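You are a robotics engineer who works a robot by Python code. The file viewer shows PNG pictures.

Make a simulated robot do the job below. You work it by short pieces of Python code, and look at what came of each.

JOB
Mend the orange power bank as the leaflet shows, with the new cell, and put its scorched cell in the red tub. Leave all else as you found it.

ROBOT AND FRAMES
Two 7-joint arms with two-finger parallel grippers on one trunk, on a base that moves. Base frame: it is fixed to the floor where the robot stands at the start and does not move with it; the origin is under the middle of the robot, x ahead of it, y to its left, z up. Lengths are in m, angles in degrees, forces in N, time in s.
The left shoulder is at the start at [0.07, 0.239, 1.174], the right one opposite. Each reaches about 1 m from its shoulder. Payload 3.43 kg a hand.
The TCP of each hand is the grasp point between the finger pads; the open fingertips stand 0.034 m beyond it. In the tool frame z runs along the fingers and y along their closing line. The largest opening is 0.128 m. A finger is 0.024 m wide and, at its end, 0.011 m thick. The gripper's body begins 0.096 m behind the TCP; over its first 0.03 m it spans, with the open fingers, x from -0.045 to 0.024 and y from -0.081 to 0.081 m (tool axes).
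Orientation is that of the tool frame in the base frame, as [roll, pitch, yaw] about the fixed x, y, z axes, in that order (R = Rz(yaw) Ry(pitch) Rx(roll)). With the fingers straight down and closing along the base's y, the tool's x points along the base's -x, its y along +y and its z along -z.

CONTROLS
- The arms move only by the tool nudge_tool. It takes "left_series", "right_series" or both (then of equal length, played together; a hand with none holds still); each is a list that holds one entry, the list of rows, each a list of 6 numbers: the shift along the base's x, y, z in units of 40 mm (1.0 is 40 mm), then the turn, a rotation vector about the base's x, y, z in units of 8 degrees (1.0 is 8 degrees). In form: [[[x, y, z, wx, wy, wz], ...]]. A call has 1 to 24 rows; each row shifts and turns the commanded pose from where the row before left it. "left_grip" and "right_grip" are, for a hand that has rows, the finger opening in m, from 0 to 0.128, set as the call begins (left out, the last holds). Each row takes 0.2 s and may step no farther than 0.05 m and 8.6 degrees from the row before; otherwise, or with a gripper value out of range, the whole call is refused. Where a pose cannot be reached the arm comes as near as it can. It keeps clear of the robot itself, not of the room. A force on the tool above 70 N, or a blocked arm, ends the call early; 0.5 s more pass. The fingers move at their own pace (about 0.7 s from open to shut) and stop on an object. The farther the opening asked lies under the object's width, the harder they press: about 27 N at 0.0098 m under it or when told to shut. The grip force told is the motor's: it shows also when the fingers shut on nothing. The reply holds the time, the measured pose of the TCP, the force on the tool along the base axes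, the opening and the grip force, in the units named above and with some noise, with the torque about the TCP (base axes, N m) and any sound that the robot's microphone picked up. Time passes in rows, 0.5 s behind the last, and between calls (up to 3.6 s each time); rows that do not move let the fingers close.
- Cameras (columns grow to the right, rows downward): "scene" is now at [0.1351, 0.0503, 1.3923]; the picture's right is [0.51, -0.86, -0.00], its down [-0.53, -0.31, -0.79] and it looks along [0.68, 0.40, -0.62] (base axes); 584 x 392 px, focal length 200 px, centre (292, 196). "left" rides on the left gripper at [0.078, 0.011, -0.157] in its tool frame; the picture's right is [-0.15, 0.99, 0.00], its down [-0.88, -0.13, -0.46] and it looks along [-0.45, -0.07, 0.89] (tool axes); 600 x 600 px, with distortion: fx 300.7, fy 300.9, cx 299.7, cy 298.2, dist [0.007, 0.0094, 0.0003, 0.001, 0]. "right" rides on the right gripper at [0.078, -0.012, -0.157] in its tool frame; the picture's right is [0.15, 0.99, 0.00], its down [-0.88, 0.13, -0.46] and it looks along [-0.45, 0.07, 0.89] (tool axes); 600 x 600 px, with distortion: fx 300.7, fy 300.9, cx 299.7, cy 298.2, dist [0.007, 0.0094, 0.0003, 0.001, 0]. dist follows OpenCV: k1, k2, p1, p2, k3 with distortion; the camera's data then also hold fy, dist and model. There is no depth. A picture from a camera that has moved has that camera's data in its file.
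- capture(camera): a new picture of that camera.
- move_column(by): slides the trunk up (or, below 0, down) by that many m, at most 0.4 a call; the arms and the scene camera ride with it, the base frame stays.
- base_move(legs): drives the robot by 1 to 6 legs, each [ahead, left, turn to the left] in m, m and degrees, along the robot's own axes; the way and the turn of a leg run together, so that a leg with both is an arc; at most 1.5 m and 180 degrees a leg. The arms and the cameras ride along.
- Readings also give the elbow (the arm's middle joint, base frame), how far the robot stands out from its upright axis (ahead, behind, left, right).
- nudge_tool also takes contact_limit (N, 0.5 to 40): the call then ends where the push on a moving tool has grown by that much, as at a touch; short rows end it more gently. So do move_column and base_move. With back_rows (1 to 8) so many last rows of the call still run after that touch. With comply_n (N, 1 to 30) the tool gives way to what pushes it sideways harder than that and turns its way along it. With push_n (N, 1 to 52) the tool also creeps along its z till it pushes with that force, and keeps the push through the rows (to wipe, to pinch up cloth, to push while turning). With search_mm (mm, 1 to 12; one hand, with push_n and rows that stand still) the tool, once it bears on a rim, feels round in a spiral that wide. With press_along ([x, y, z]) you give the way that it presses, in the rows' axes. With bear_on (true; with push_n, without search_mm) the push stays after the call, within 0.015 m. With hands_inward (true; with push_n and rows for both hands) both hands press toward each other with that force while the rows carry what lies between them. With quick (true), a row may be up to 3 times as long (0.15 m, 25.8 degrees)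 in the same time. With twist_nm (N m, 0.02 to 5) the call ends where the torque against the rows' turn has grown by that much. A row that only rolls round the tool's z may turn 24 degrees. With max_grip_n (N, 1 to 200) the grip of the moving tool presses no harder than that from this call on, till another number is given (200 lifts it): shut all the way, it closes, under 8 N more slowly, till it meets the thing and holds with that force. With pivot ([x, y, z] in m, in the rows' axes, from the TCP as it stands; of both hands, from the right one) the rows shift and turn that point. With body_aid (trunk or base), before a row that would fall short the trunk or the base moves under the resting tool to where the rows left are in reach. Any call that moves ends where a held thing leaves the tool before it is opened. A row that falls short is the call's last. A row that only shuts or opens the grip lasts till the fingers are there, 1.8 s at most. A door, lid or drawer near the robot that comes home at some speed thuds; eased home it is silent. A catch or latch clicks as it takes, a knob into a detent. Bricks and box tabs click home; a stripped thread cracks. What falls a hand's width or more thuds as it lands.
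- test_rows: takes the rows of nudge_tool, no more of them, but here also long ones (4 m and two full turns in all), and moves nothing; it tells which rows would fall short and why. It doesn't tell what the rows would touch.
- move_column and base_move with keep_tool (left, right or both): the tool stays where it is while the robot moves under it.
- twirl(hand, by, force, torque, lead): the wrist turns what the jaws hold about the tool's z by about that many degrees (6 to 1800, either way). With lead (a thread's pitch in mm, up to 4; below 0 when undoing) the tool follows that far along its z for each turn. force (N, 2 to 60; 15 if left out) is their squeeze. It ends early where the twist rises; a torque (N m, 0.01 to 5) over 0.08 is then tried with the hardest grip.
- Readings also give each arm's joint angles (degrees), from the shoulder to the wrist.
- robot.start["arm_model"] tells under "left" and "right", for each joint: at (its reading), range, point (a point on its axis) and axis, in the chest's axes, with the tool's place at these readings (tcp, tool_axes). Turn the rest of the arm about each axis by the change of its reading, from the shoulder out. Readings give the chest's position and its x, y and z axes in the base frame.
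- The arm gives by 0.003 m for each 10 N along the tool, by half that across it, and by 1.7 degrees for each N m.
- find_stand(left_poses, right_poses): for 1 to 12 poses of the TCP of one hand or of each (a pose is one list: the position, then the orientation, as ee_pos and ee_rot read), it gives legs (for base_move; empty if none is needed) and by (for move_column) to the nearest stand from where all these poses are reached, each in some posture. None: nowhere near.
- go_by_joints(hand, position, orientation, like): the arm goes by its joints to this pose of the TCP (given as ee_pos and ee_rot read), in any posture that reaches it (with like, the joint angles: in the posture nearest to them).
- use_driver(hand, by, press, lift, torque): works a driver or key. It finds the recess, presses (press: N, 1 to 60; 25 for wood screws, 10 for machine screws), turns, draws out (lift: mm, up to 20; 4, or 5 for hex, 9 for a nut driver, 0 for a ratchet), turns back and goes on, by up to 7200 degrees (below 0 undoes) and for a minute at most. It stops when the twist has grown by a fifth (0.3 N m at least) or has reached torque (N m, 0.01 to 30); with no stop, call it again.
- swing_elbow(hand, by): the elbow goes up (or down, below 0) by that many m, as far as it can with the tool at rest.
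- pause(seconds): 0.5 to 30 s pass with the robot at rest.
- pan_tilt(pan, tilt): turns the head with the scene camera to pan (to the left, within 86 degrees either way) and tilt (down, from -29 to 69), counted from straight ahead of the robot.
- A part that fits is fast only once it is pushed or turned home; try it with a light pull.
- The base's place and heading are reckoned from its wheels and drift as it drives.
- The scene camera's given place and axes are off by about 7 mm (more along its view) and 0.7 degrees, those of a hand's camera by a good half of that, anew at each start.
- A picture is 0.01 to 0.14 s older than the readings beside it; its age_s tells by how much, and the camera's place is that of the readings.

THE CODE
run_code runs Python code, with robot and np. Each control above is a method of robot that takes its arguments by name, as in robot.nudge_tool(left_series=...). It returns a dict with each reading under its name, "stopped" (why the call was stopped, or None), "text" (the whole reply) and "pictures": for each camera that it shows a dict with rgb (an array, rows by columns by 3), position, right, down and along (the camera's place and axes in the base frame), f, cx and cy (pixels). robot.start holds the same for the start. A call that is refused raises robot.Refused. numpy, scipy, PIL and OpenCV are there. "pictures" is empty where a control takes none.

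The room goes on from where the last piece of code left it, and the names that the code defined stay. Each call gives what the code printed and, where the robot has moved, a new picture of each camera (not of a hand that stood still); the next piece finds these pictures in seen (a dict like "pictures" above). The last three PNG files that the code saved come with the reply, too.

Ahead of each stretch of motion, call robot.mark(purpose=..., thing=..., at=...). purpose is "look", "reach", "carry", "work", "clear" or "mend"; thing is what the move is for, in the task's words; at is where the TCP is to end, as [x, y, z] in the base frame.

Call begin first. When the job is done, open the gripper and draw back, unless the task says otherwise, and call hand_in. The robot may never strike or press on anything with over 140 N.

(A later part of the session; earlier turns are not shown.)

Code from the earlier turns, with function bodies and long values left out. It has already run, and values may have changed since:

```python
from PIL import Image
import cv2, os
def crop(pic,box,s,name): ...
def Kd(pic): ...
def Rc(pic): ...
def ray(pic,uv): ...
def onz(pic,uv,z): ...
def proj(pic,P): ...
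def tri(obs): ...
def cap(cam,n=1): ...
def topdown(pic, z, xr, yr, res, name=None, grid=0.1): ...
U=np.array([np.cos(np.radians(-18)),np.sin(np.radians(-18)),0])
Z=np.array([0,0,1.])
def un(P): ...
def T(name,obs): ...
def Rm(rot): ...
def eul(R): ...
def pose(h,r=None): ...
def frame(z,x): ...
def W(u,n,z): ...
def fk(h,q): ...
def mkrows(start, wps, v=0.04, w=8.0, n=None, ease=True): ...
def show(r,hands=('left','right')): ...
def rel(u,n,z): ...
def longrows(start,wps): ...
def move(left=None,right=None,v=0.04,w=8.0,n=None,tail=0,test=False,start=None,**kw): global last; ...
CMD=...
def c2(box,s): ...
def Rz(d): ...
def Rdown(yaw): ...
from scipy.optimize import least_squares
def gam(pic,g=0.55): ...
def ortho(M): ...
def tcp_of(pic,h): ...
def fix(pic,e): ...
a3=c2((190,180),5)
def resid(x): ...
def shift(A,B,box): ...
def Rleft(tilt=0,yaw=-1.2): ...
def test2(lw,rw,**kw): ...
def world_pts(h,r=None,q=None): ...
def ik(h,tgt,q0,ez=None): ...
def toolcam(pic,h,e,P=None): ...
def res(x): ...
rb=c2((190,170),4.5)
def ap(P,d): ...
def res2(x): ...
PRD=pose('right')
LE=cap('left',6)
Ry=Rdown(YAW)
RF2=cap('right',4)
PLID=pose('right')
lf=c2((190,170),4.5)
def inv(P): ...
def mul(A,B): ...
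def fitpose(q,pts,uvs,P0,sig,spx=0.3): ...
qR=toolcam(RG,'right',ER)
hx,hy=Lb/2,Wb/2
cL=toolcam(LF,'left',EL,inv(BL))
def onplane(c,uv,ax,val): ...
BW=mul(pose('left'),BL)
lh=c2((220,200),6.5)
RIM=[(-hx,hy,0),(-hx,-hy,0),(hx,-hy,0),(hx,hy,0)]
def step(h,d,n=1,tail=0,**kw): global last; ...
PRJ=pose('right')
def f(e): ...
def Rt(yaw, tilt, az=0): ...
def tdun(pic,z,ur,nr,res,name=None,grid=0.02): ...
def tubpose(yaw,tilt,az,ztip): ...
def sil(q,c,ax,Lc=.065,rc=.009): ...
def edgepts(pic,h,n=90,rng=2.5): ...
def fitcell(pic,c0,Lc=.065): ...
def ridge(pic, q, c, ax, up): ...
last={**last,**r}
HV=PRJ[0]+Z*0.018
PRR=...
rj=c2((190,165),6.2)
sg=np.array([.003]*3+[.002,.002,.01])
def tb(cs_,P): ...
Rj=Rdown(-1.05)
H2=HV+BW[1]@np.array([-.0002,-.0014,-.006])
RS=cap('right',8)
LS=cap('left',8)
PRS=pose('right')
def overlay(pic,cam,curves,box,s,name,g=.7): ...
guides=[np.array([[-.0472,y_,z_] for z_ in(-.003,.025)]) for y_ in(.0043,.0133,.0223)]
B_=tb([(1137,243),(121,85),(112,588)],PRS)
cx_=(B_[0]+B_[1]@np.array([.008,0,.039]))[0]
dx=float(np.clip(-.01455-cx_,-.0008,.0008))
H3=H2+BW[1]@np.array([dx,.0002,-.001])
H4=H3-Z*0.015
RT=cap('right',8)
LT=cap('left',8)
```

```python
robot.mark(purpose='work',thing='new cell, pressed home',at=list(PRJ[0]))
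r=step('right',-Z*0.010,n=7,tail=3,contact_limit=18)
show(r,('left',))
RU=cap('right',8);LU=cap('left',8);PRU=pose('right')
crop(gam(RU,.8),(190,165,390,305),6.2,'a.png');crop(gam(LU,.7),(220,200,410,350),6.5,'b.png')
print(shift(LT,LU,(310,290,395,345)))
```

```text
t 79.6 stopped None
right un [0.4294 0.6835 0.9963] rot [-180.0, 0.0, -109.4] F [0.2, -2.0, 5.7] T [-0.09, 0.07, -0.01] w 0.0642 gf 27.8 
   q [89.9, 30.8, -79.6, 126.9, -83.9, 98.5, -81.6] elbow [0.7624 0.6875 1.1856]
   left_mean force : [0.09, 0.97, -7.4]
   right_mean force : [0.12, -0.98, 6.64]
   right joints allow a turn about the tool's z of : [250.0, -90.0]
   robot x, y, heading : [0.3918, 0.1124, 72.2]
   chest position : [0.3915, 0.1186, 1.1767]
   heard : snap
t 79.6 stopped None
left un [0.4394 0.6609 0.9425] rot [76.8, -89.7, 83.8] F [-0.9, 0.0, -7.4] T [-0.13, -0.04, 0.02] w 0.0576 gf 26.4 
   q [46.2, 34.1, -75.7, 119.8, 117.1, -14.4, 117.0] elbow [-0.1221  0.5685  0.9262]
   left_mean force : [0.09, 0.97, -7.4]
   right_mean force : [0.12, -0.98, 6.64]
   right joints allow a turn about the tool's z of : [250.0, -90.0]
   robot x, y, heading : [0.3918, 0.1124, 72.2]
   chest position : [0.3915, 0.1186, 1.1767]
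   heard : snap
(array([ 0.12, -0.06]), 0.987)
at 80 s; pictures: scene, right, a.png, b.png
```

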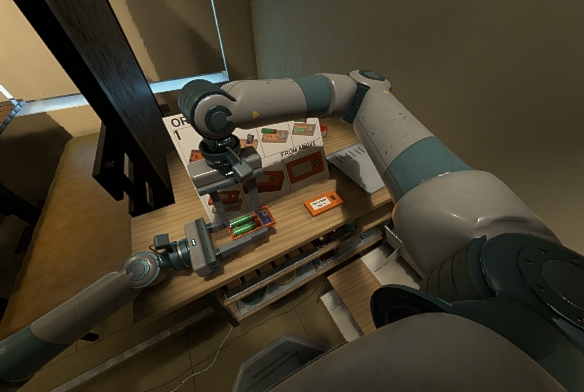

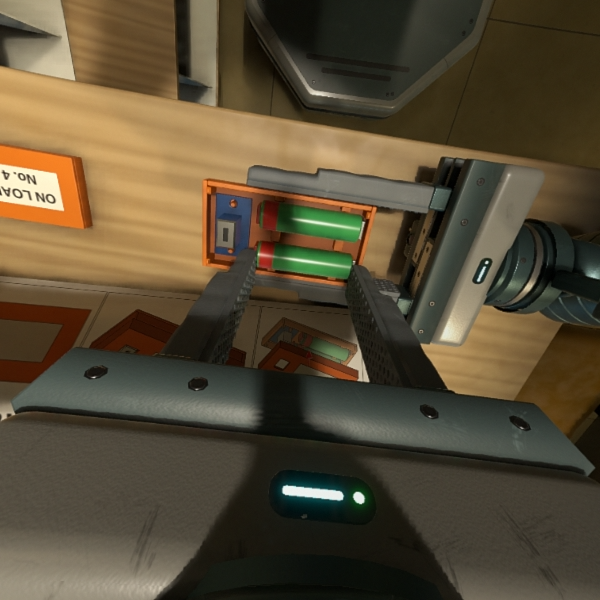

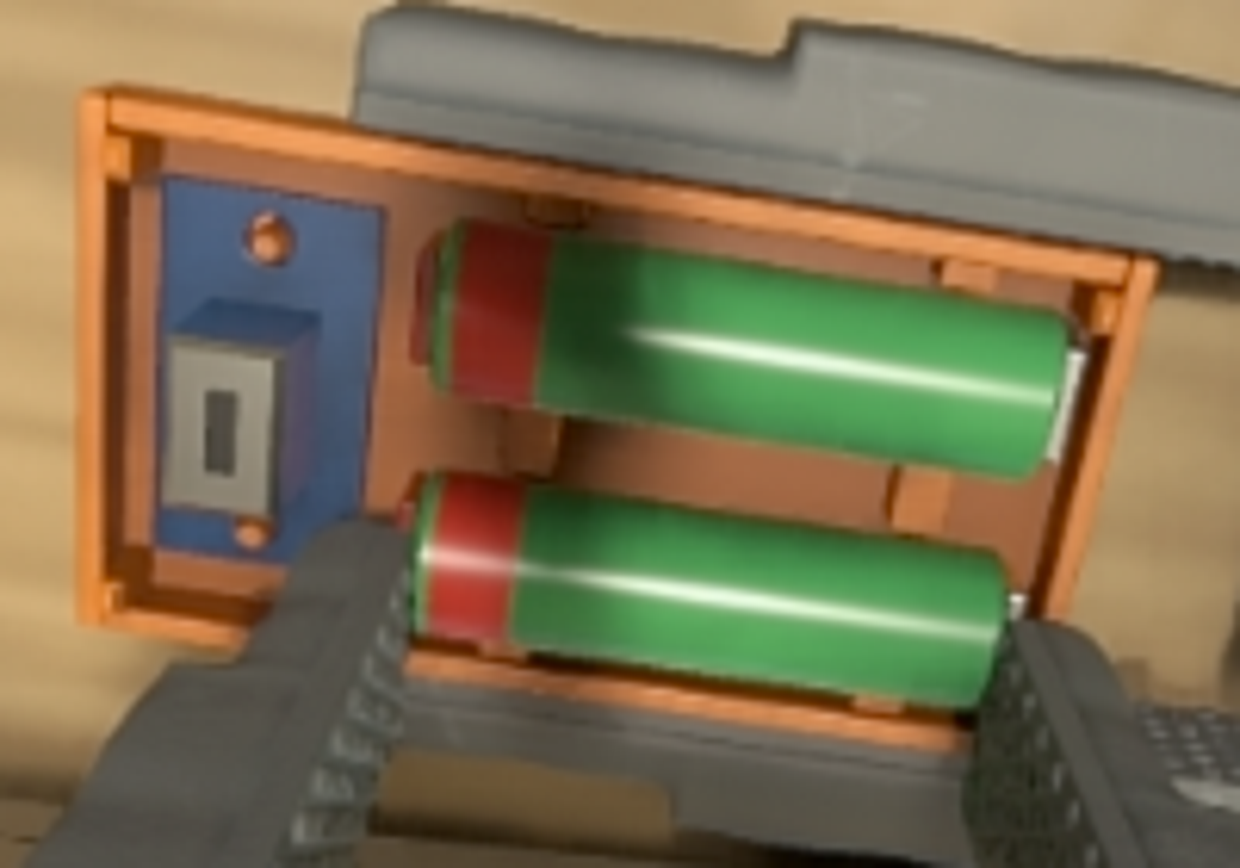

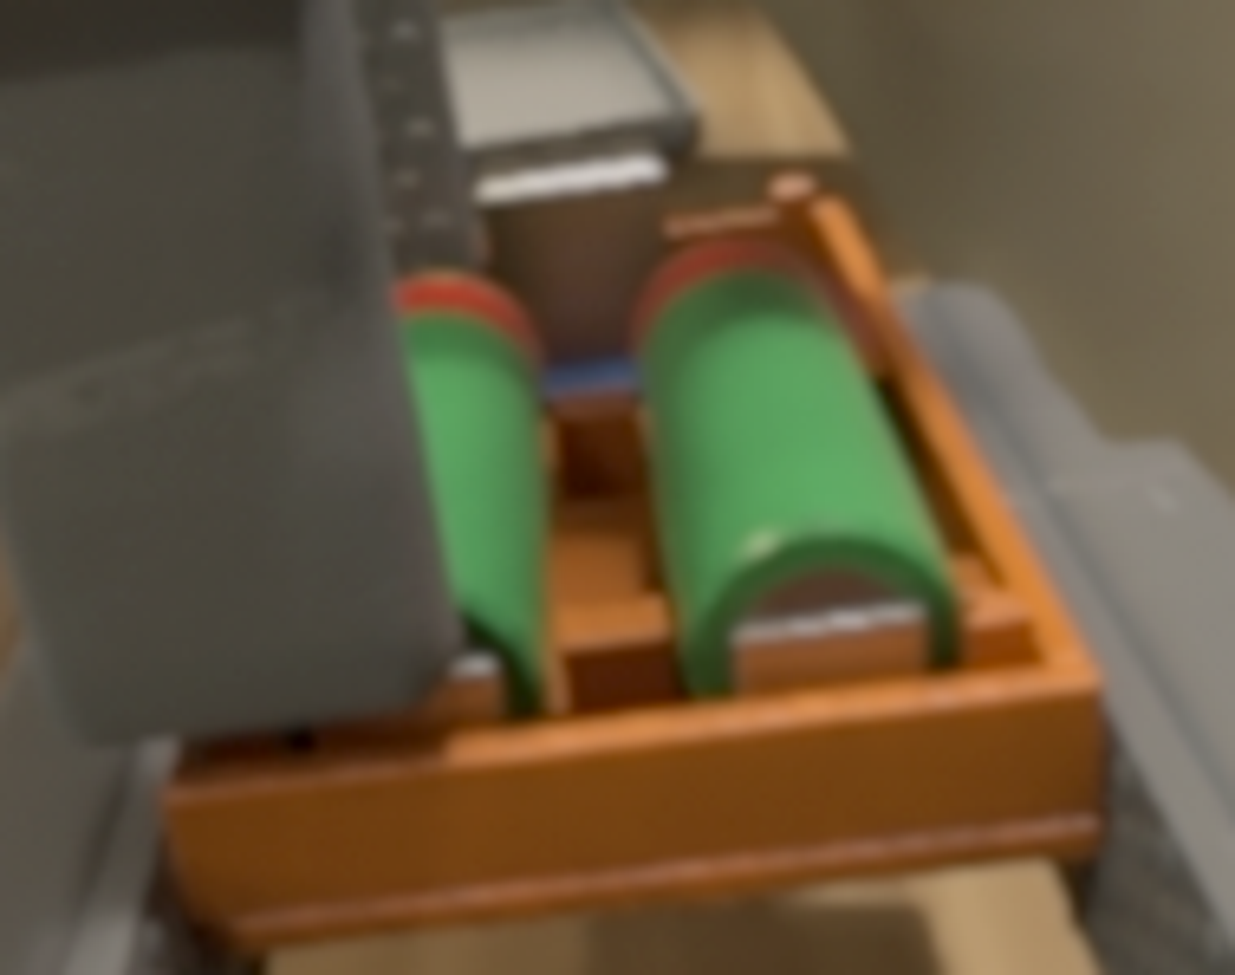

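```python
robot.mark(purpose='work',thing='new cell, tried with a light pull',at=list(PRJ[0]+Z*0.001))
r=step('right',Z*0.007,n=3,tail=4)
LV=cap('left',8);RV=cap('right',6)
crop(gam(LV,.7),(220,200,410,350),6.5,'b.png')
print(shift(LU,LV,(281,238,300,262)),shift(RU,RV,(200,175,370,235)))
```

```text
t 81.1 stopped None
right un [0.4302 0.6834 0.9993] rot [-180.0, 0.1, -109.4] F [-0.4, -0.7, -4.8] T [0.02, 0.06, -0.02] w 0.0642 gf 26.9 
   q [90.1, 30.8, -79.3, 126.9, -83.6, 98.7, -81.5] elbow [0.7612 0.6867 1.1852]
   left_mean force : [0.16, 0.77, 2.66]
   right_mean force : [-0.47, -1.1, -4.09]
   right joints allow a turn about the tool's z of : [260.0, -90.0]
   robot x, y, heading : [0.3918, 0.1124, 72.2]
   chest position : [0.3915, 0.1186, 1.1767]
(array([-0.17, -0.08]), 0.998) (array([ 0.05, -0.01]), 0.999)
at 81 s; pictures: scene, right, left, b.png
```

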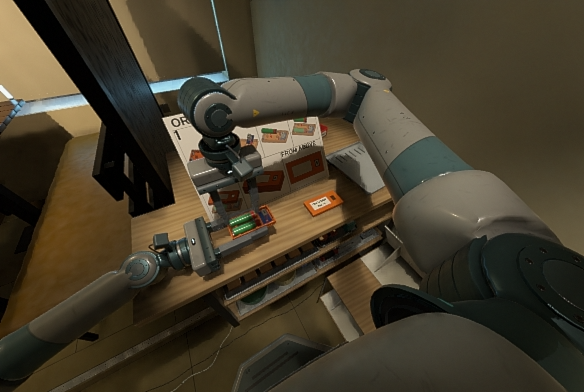

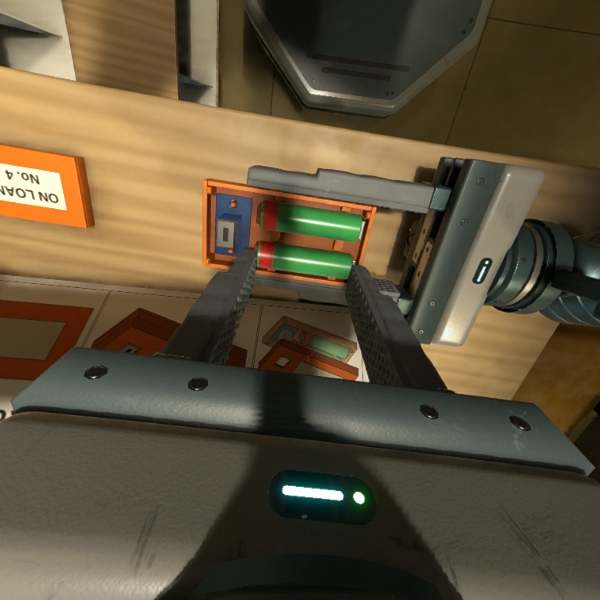

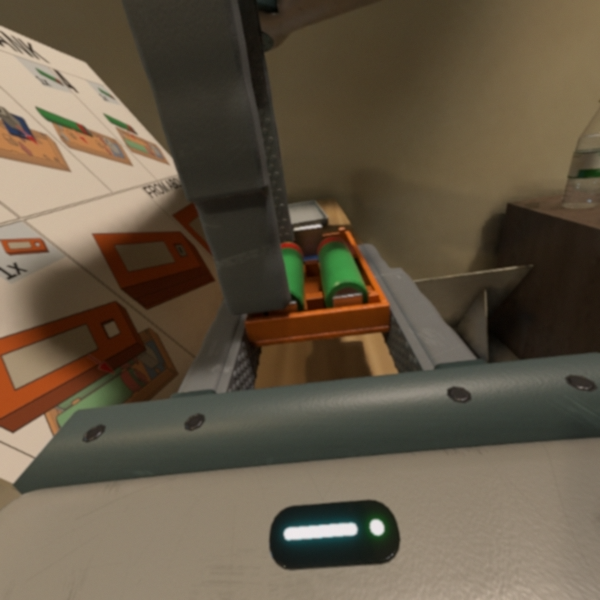

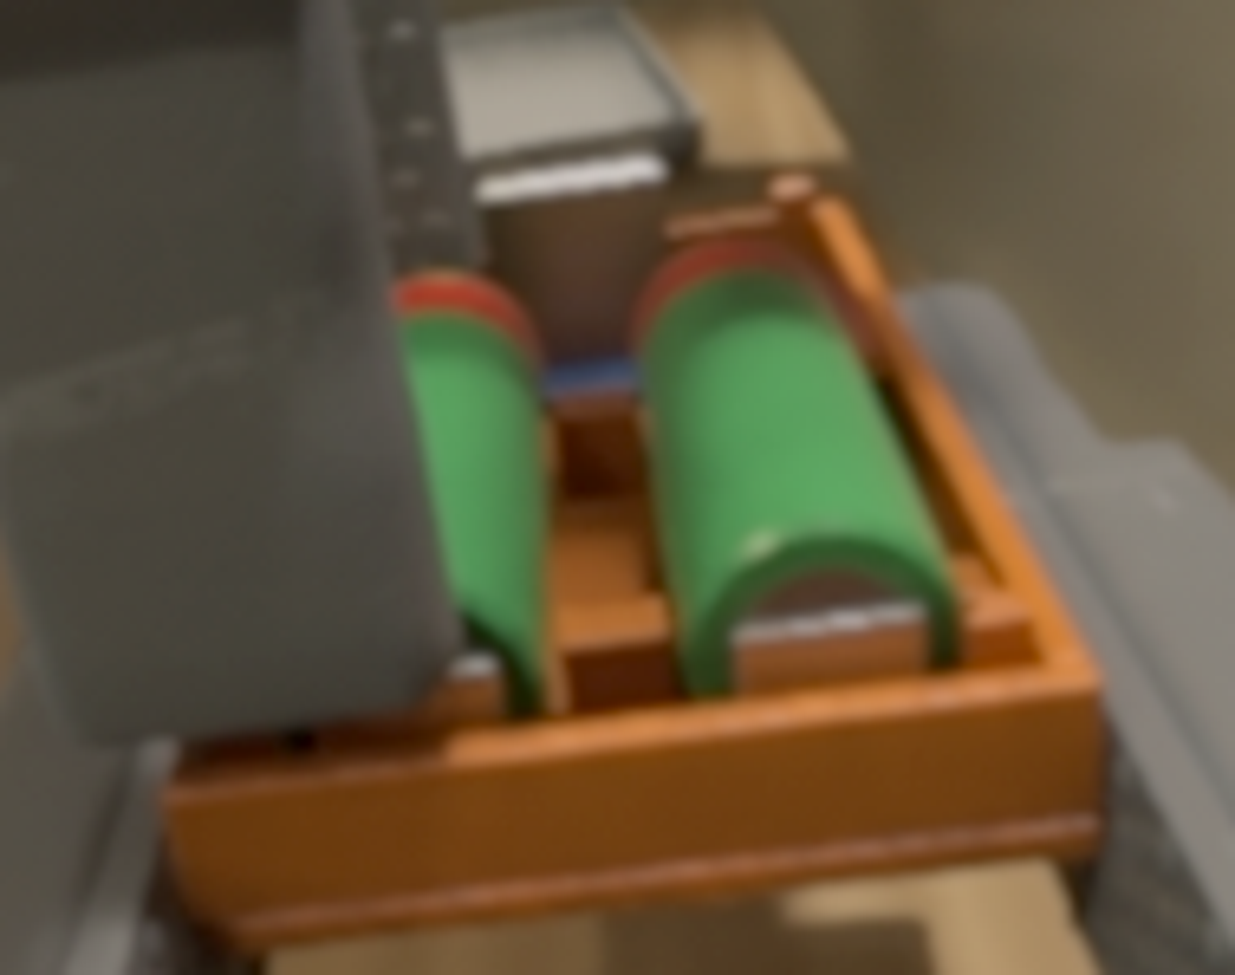

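```python
robot.mark(purpose='clear',thing='new cell',at=list(PRJ[0]+Z*0.022))
rows=[[0.]*6]+[[0,0,0.010/0.04,0,0,0]]*2
r=robot.nudge_tool(right_series=[rows],right_grip=0.070);last={**last,**r};show(r,('right',))
RW_=cap('right',6);LW=cap('left',6)
crop(gam(RW_,.8),(190,165,390,305),6.2,'a.png')
CMD.pop('right',None)
robot.mark(purpose='reach',thing='lid of the orange power bank',at=list(PLID[0]))
LH_=PLID[0]+Z*0.018
r=move(right=[(W(.48,.68,1.03),Ry),(W(.59,.668,1.028),Ry),(PLID[0]+Z*0.075-U*0.025,Ry),(PLID[0]+Z*0.035,Ry),(LH_,Ry)],v=0.032,right_grip=0.126)
RX=cap('right',8);LX=cap('left',8);PRX=pose('right')
crop(gam(LX,.7),(220,200,410,350),6.5,'b.png');crop(gam(RX,.8),(190,180,430,340),5,'c.png')
```

```text
t 82.9 stopped None
right un [0.4288 0.6828 1.0212] rot [-180.0, 0.1, -109.0] F [-0.4, 0.0, -0.4] T [0.0, 0.04, -0.01] w 0.0697 gf 0.3 
   q [92.0, 30.6, -77.7, 126.2, -80.9, 99.8, -82.0] elbow [0.7637 0.6859 1.1977]
   right joints allow a turn about the tool's z of : [260.0, -90.0]
   robot x, y, heading : [0.3918, 0.1124, 72.2]
   chest position : [0.3915, 0.1186, 1.1767]
t 86.2 stopped None
right un [0.6806 0.6642 0.9343] rot [-180.0, -0.1, -109.5] F [0.8, 0.0, 0.4] T [0.0, 0.0, 0.02] w 0.1256 gf 0.0 
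   q [77.4, 69.7, -76.3, 133.0, -92.0, 94.5, -115.4] elbow [0.9647 0.4773 1.147 ]
   right joints allow a turn about the tool's z of : [280.0, -50.0]
   robot x, y, heading : [0.3918, 0.1124, 72.2]
   chest position : [0.3906, 0.1181, 1.178]
at 86 s; pictures: scene, right, left, a.png, b.png, c.png
```

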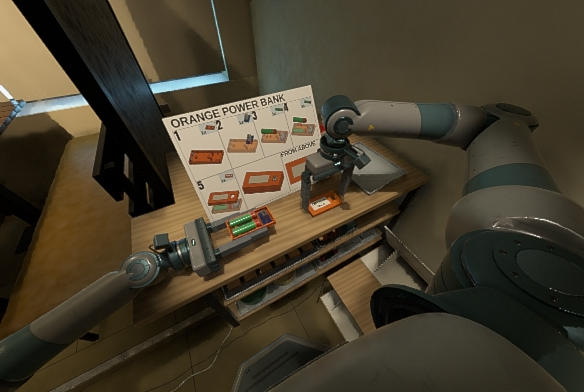

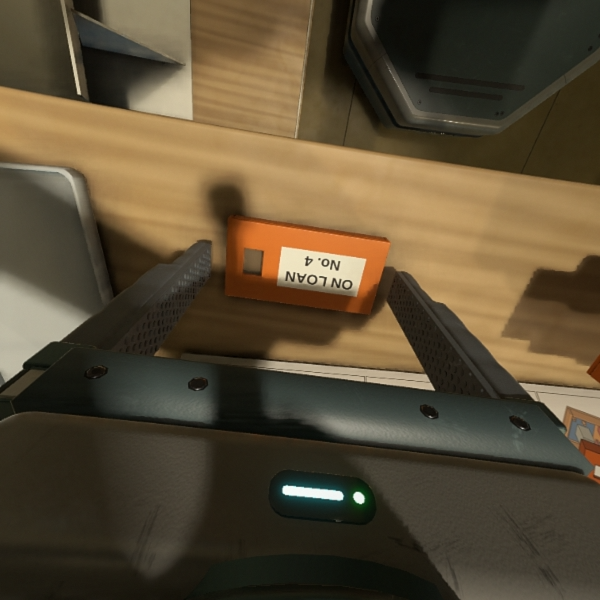

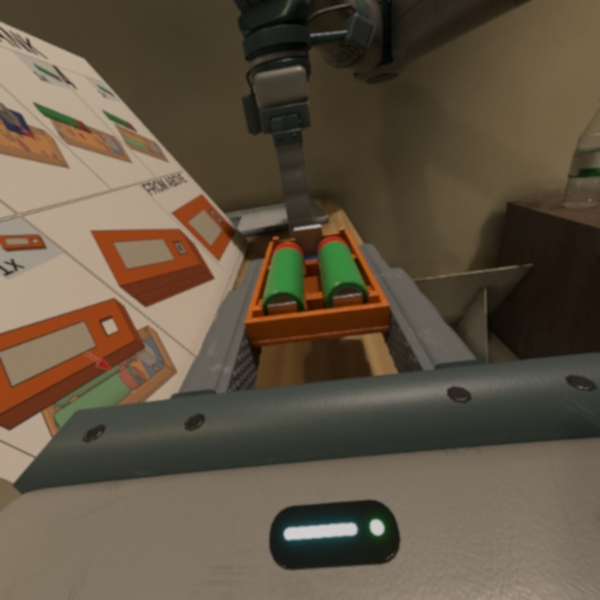

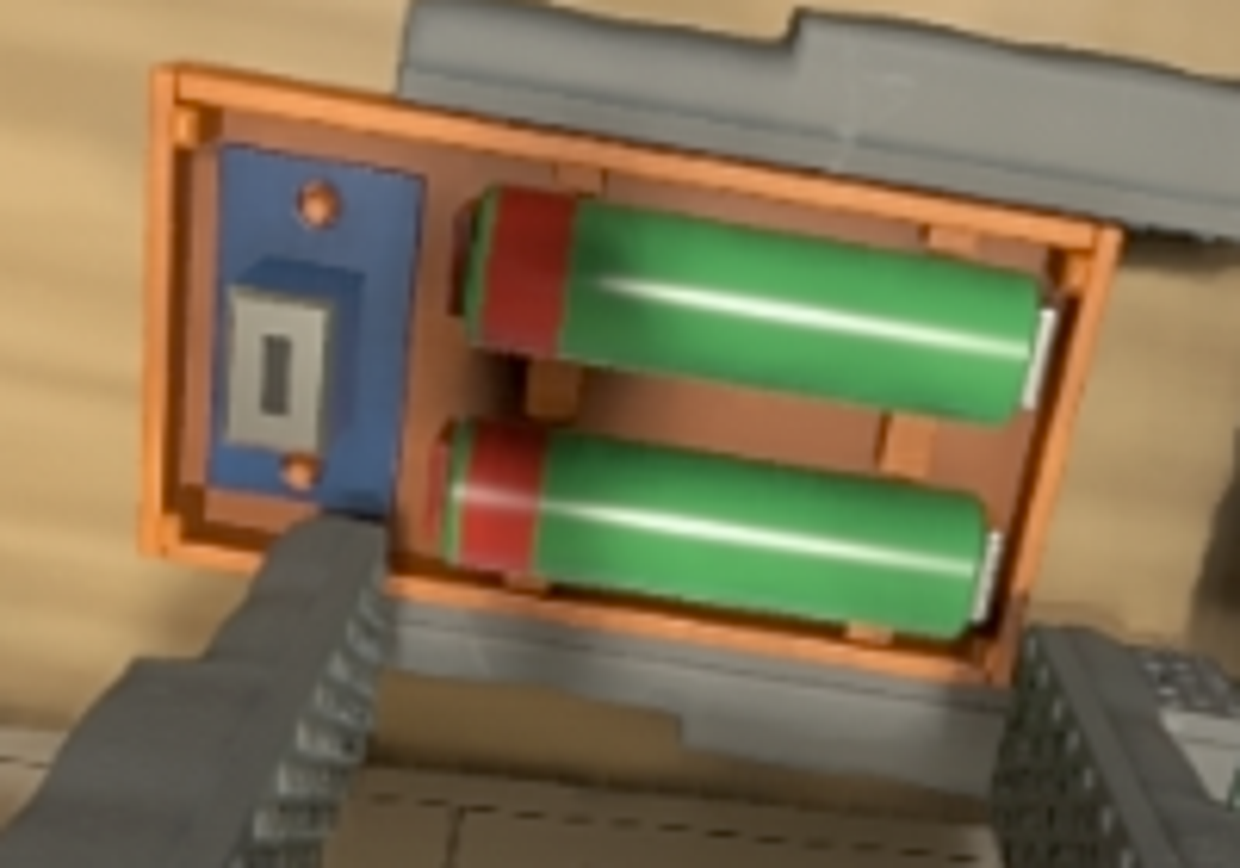

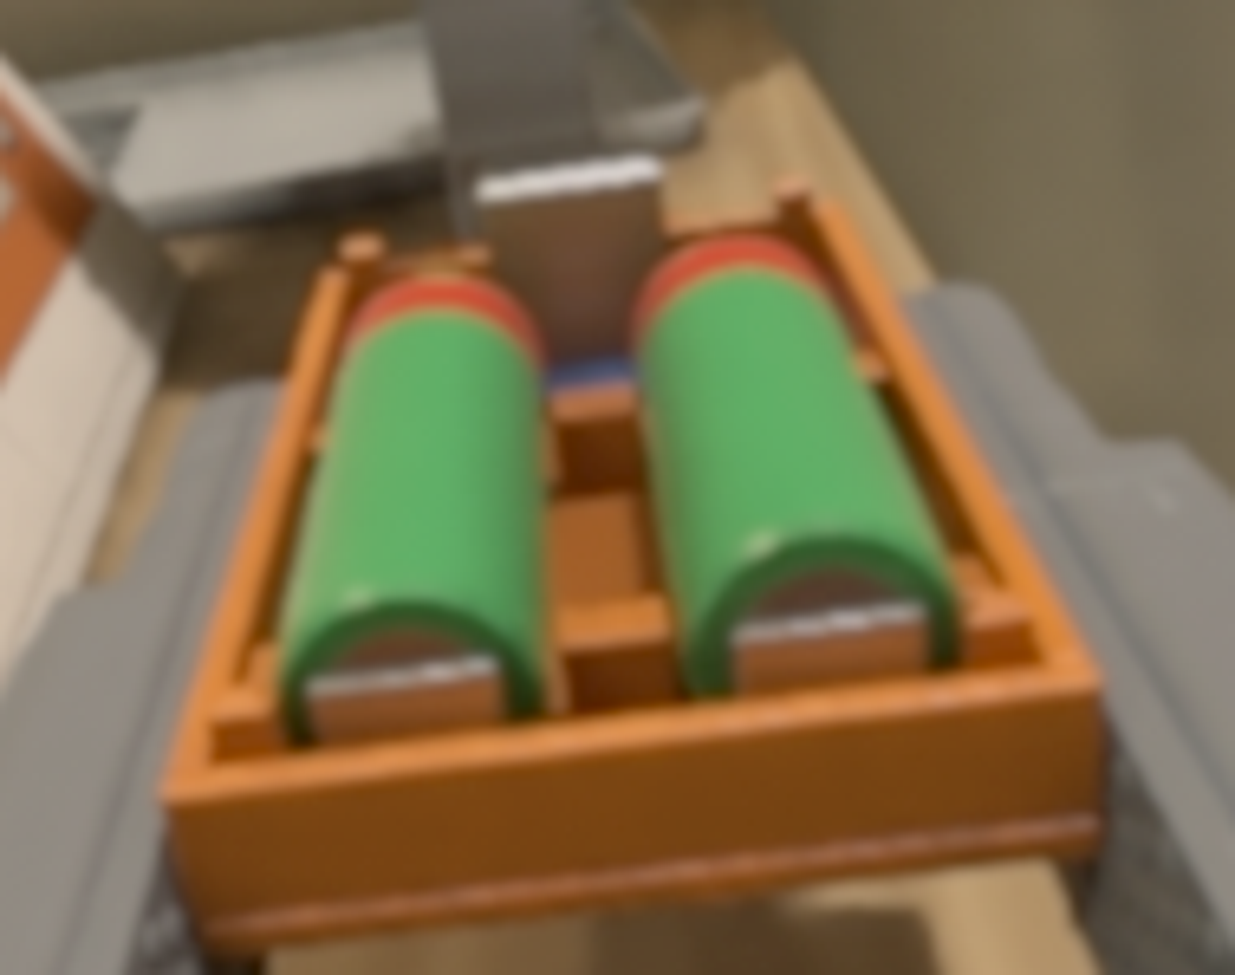

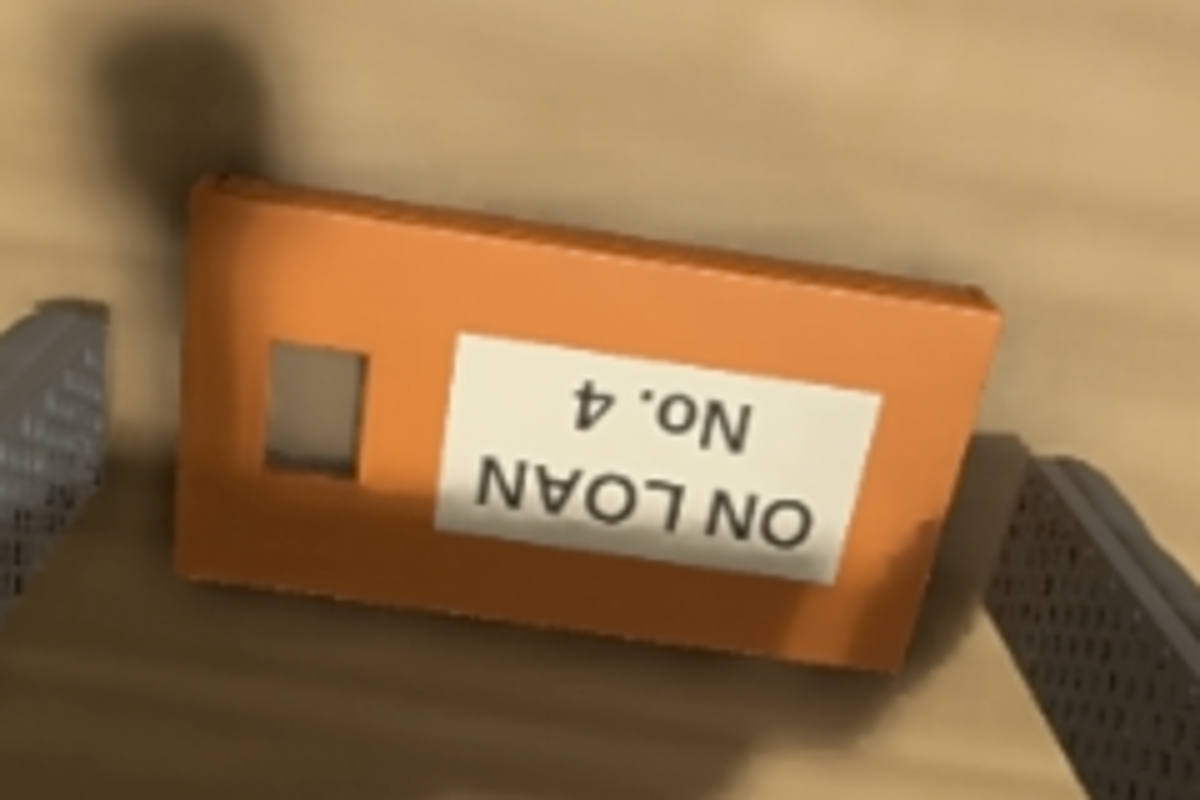

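```python
Rbt=np.array([[0,-1.,0],[-1,0,0],[0,0,-1]]).T
sg2=np.array([.004]*3+[.003,.003,.02])
Lref=fitpose(qR,RIM,[rb(825,700),rb(926,357),rb(137,235),rb(122,605)],(np.array([0.001,0,.0247]),Rbt),sg2)
Lnow=fitpose(qR,RIM,[a3(901,673),a3(1004,314),a3(192,187),a3(174,575)],(np.array([0.001,0,.043]),Rbt),sg2)
dt=Lnow[0]-Lref[0];print(dt*1000)
dt[2]=0.018
GL=LH_+Ry@dt
robot.mark(purpose='reach',thing='lid of the orange power bank',at=list(GL))
Rl=Rdown(-0.8)
r=move(right=[(GL,Rl)],v=0.007,contact_limit=6)
if not r['stopped']:
    r=step('right',[0,0,0],tail=1,right_grip=0.0)
    RY=cap('right',8);print(shift(RF2,RY,(270,250,372,310)),shift(RF2,RY,(225,245,270,292)))
    crop(gam(RY,.7),(190,170,470,370),4.5,'a.png')
```

```text
fit [-0.0442  0.4487  0.0481] [ 0.0725 -0.0001 -0.2079] [-0.6  0.1  0.4 -0.2 -0.2  0.   0.4  0. ]
fit [-1.3617  0.8583  1.7935] [ 0.0443 -0.0162 -0.1569] [-0.4  0.2  0.3 -0.3 -0.1  0.2  0.1 -0.2]
[-0.4097  1.3175 16.5546]
t 87.5 stopped None
right un [0.6773 0.6647 0.916 ] rot [-179.7, 0.2, -109.0] F [0.1, -0.1, 0.9] T [-0.01, 0.0, -0.01] w 0.1256 gf 0.1 
   q [77.4, 69.5, -79.3, 133.1, -94.5, 92.2, -115.4] elbow [0.9623 0.4818 1.1428]
   right joints allow a turn about the tool's z of : [280.0, -50.0]
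   robot x, y, heading : [0.3918, 0.1124, 72.2]
   chest position : [0.3912, 0.1182, 1.1764]
t 88.4 stopped None
right un [0.6785 0.6646 0.9156] rot [-179.7, 0.1, -108.9] F [-0.2, -0.5, 0.6] T [-0.01, -0.06, 0.01] w 0.1112 gf 27.1 
   q [77.4, 69.6, -79.3, 133.0, -94.4, 92.2, -115.7] elbow [0.9623 0.4818 1.1428]
   left_mean force : [0.27, -0.18, -1.4]
   right_mean force : [-0.32, -0.3, 0.42]
   right joints allow a turn about the tool's z of : [280.0, -50.0]
   robot x, y, heading : [0.3918, 0.1124, 72.2]
   chest position : [0.3911, 0.1181, 1.1764]
(array([0.1 , 0.56]), 0.991) (array([ 0.19, -0.56]), 0.987)
at 88 s; pictures: scene, right, a.png
```

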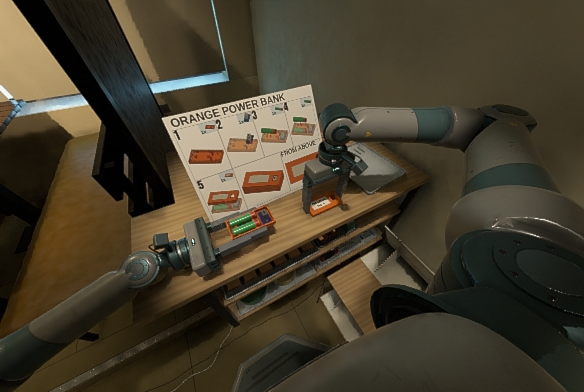

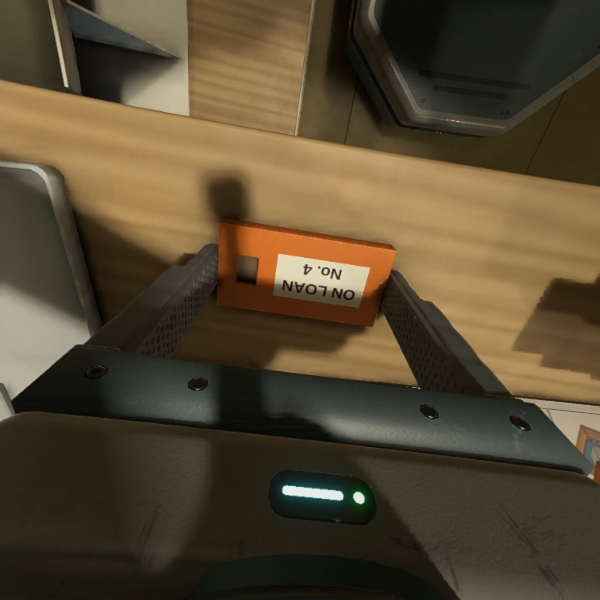

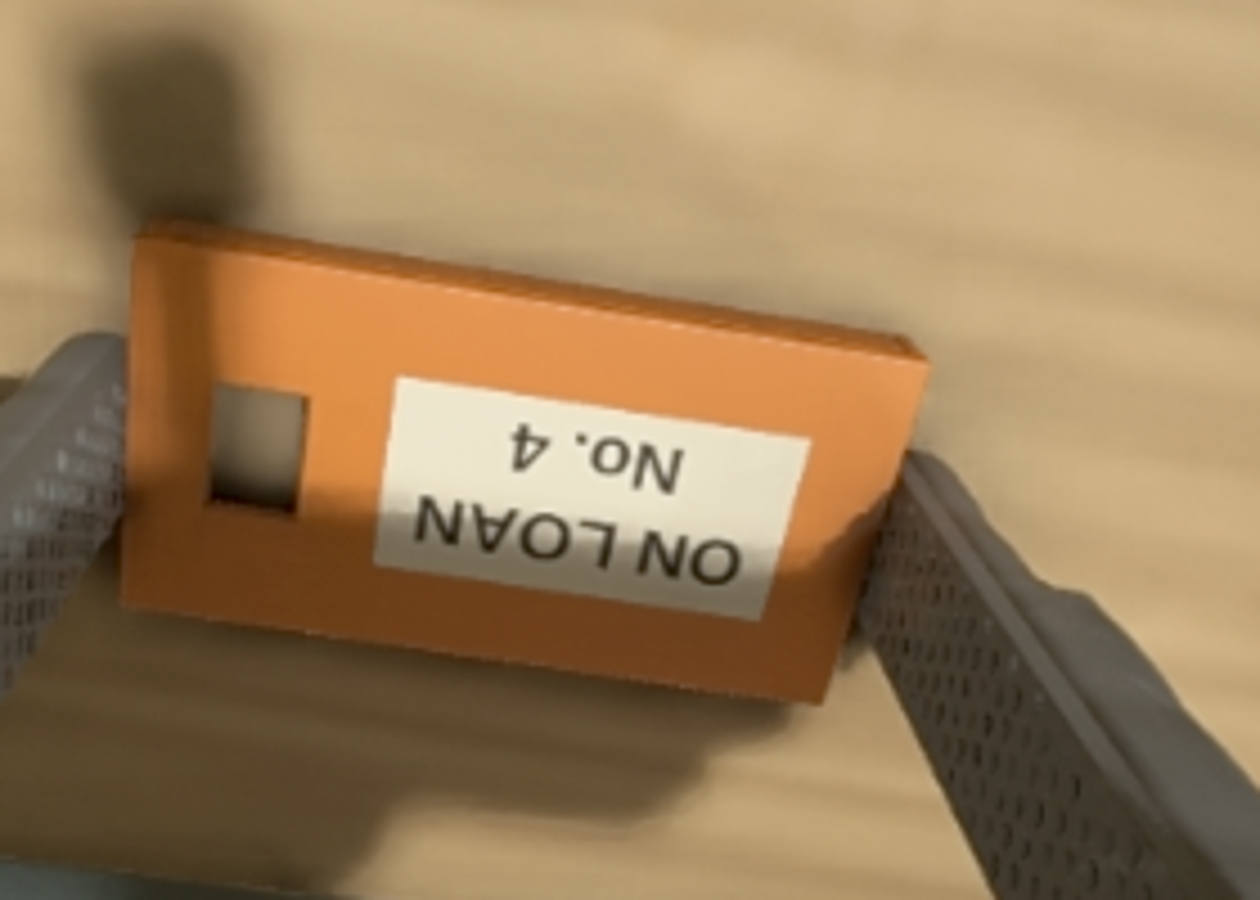

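```python
Rl2=Rdown(-1.0)
off=CMD['right'][0]-pose('right')[0];print(un(off))
SEAT=PRD[0]+np.array([0,0,-0.0007])
HL=SEAT+Z*0.0115
robot.mark(purpose='carry',thing='lid of the orange power bank',at=list(SEAT))
wps=[(GL+Z*0.035,Rl),(GL+Z*0.08-U*0.025,Rl),(SEAT+Z*0.034+U*0.135,Rl2),(SEAT+Z*0.036+U*0.025,Rl2),(SEAT+Z*0.026,Rl2),(HL,Rl2)]
r=move(right=wps,v=0.028,tail=1)
RZ=cap('right',8);LZ=cap('left',8);PRZ=pose('right')
crop(gam(RZ,.7),(190,170,470,370),4.5,'a.png')
lg_=[np.array([[x_,y_,z_] for z_ in(0,.03)]) for x_,y_ in((-hx,hy),(-hx,-hy),(hx,-hy))]
overlay(LZ,cL,lg_,(190,170,470,370),4.5,'b.png');overlay(LE,cL,lg_,(190,170,470,370),4.5,'c.png')
```

```text
[-0.0003 -0.0001  0.0004]
t 92.2 stopped None
right un [0.4419 0.6619 1.0086] rot [-179.7, 0.1, -108.9] F [0.0, 0.5, -0.4] T [-0.02, 0.03, -0.01] w 0.1112 gf 26.8 
   q [90.7, 32.5, -77.6, 130.9, -81.4, 99.5, -79.4] elbow [0.7751 0.6815 1.188 ]
   right joints allow a turn about the tool's z of : [250.0, -90.0]
   robot x, y, heading : [0.3918, 0.1124, 72.2]
   chest position : [0.3897, 0.1186, 1.176]
at 92 s; pictures: scene, right, left, a.png, b.png, c.png
```

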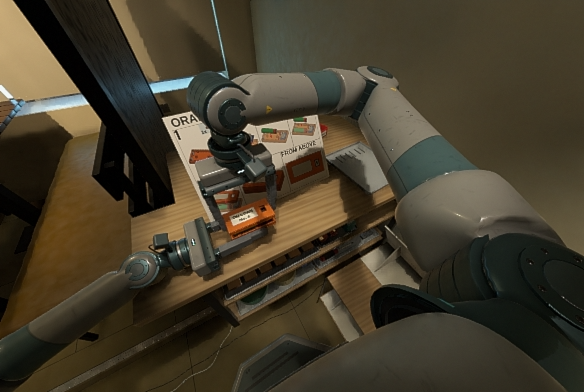

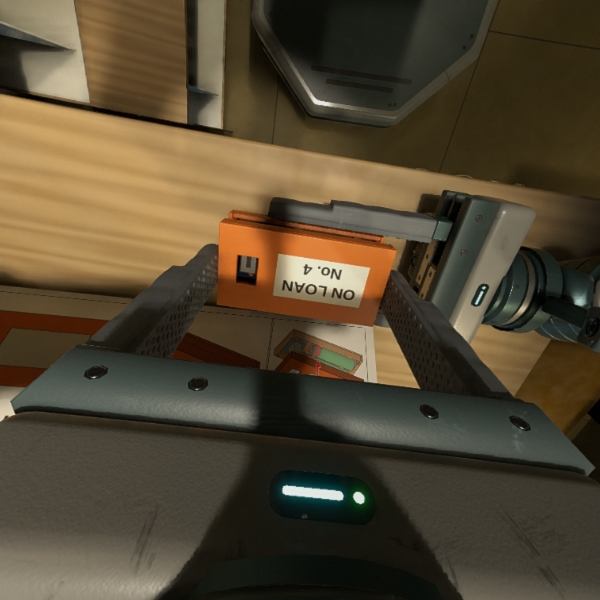

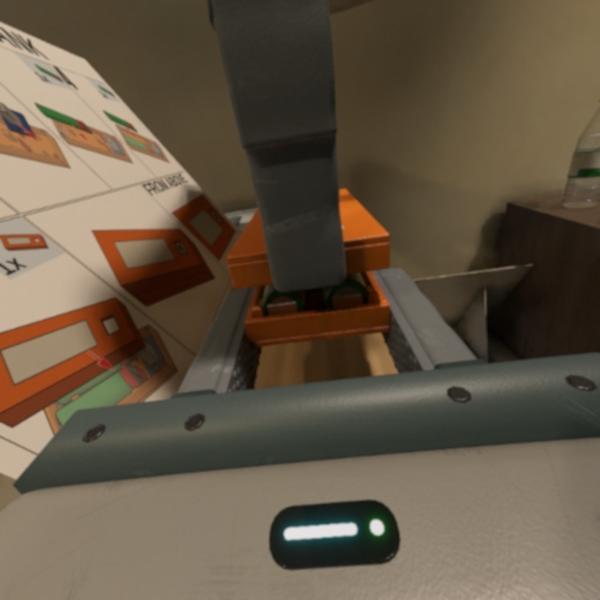

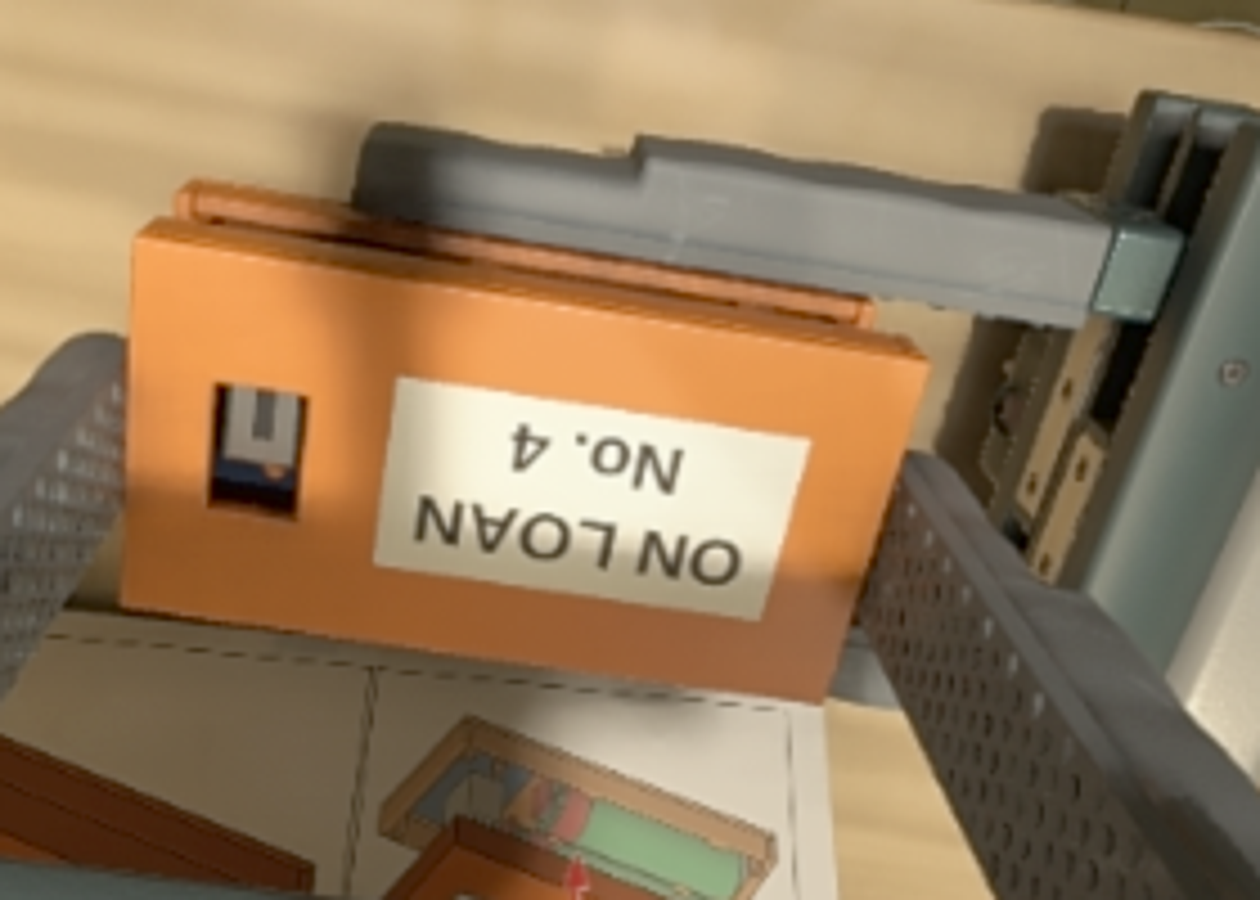

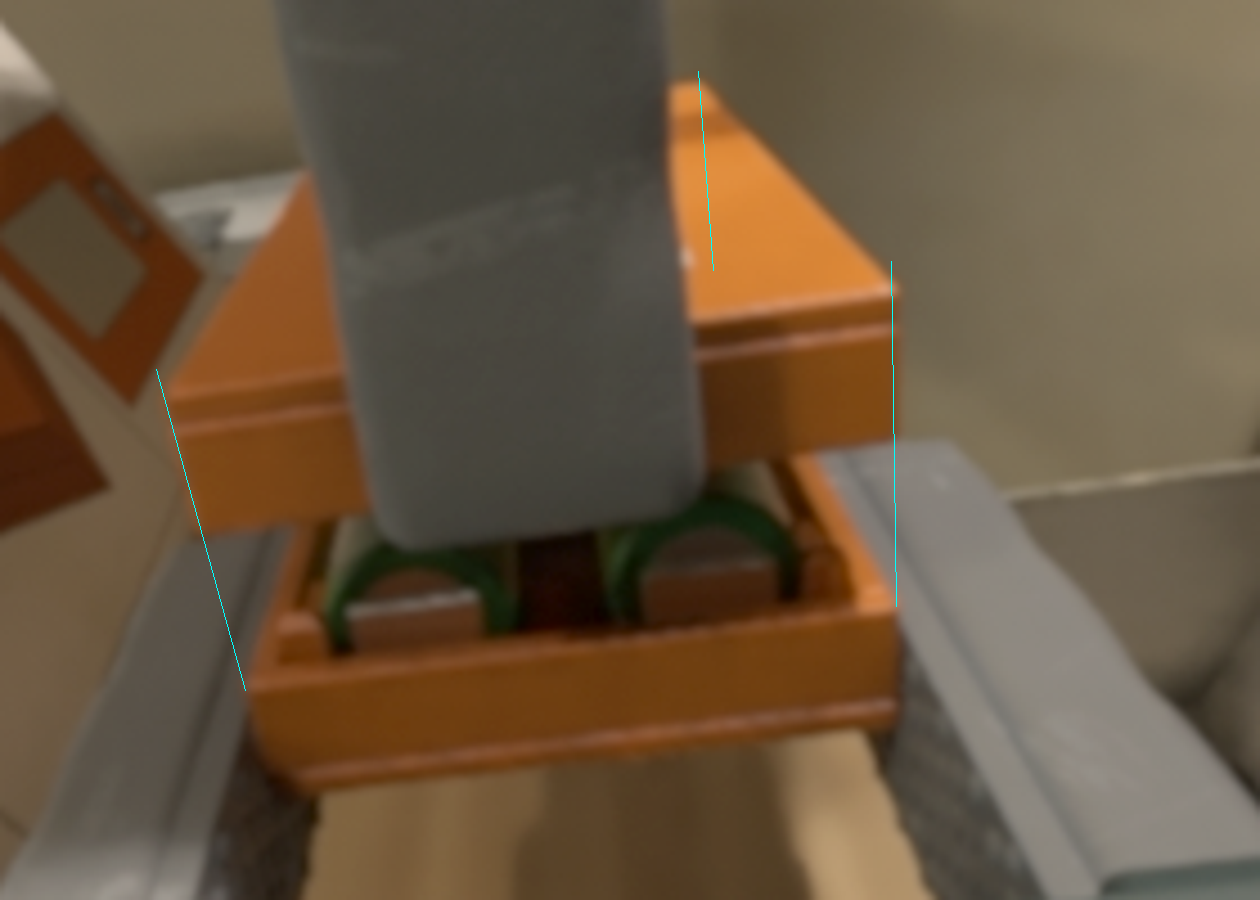

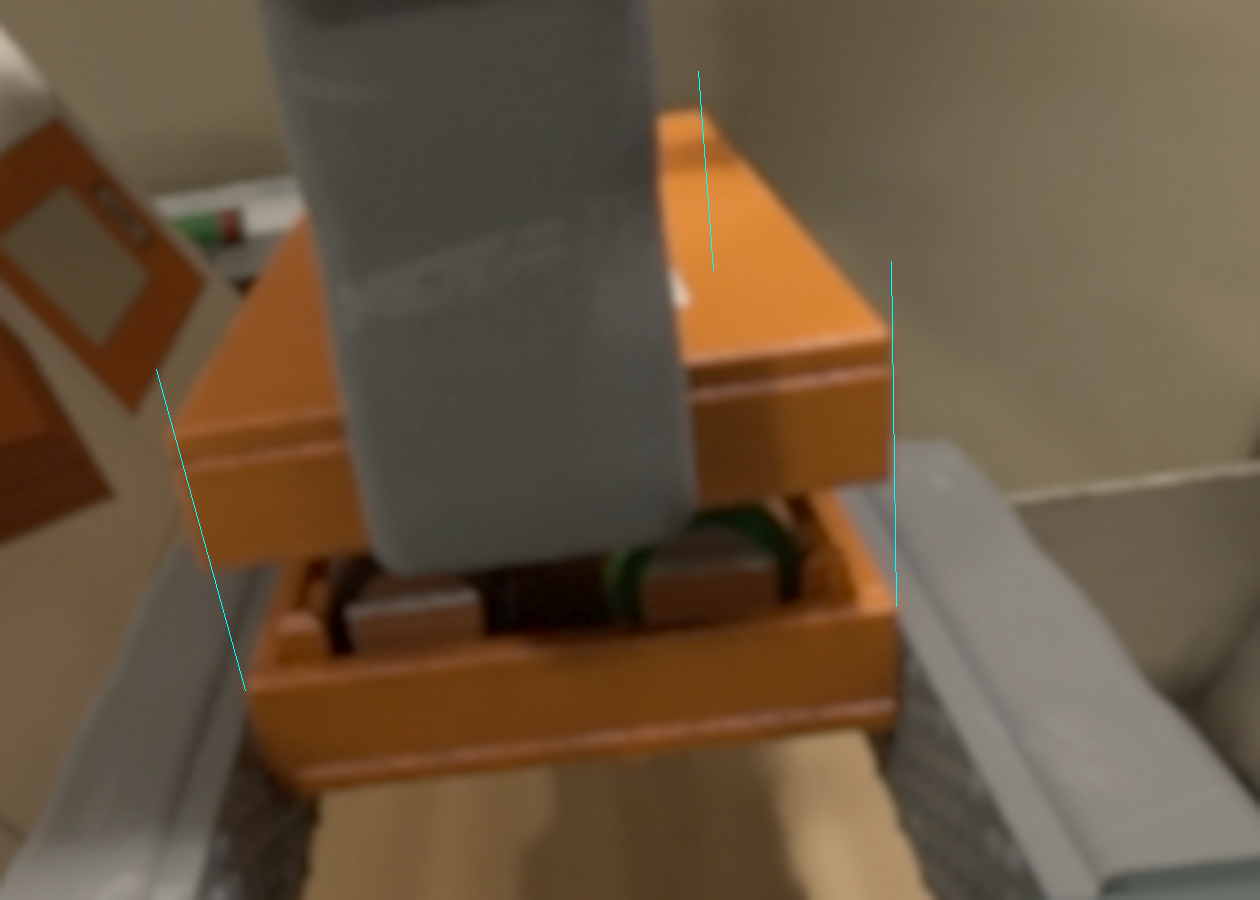

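```python
def lidrel(cl,cb):
    # lid top corners in the left picture + shell's near corners in the right picture
    def f(d):
        P=ap((np.array([0,0,.025]),np.eye(3)),d)
        o=[d[3:]/.006,(proj(cL,np.array(RIM[:3])@P[1].T+P[0])-[lf(*c_) for c_ in cl]).ravel()/.5]
        Bt=mul(Lg,inv(P));o.append((proj(qR,np.array(RIM[1:3])@Bt[1].T+Bt[0])-[rb(*c_) for c_ in cb]).ravel()/.3)
        return np.concatenate(o)
    s=least_squares(f,np.zeros(6),x_scale=.001);print('lid top in B',s.x[:3]*1000+[0,0,25],np.degrees(s.x[3:]),s.fun.round(1));return s.x
Lg=Lref;lidrel([(166,440),(890,330),(700,108)],[(880,302),(172,191)])
Lg=fitpose(qR,RIM,[rb(825,704),rb(930,360),rb(134,238),rb(121,606)],(np.array([0.001,0,.0243]),Rbt),sg2)
d=lidrel([(167,397),(899,288),(701,81)],[(876,301),(176,190)])
H5=HL+BW[1]@np.array([float(np.clip(-d[0],-.001,.001)),float(np.clip(-d[1],-.001,.001)),-.002]);H6=H5-Z*0.015
Rl3=Rdown(-1.1)
r=move(right=[(H5,Rl3),(H6,Rl3)],v=0.002,tail=2,contact_limit=5)
Ra=cap('right',8);La=cap('left',8)
crop(gam(Ra,.7),(190,170,470,370),4.5,'a.png');overlay(La,cL,lg_,(190,170,470,370),4.5,'b.png')
```

```text
lid top in B [-0.9684  0.6773 24.8607] [-0.0937 -0.1522  0.1629] [-0.3 -0.4  0.5 -0.6 -1.1 -1.   0.9 -1.8 -0.4 -0.3  1.9 -0.6  0.9]
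fit [-0.0438  0.4598  0.7267] [-0.0509  0.0529 -0.2657] [-0.4  0.1  0.1 -0.2  0.  -0.3  0.2  0.4]
lid top in B [-1.0646 -0.0001 28.4355] [ 0.1815 -0.3342  0.2607] [ 0.5 -1.   0.8 -2.2 -0.9 -0.6  0.5 -1.3  0.1 -0.1  3.  -0.5  1.1]
t 95.0 stopped stopped in row 12 (right hand): the force on the tool changed by as much as was asked; the commanded pose now lies on the row's line, as far along as the tool got
right un [0.4444 0.6625 0.9942] rot [-179.9, -0.1, -109.4] F [0.4, -1.6, -0.1] T [0.02, 0.03, -0.01] w 0.1112 gf 26.4 
   q [89.7, 32.9, -79.3, 131.4, -83.4, 98.2, -79.2] elbow [0.7771 0.6779 1.1817]
   left_mean force : [0.27, 0.94, -7.37]
   right_mean force : [0.3, -0.8, 5.04]
   right joints allow a turn about the tool's z of : [250.0, -90.0]
   robot x, y, heading : [0.3918, 0.1124, 72.2]
   chest position : [0.3897, 0.1186, 1.1765]
   stopped in row 12 (right hand) : the force on the tool changed by as much as was asked; the commanded pose now lies on the row's line, as far along as the tool got
at 95 s; pictures: scene, right, left, a.png, b.png
```

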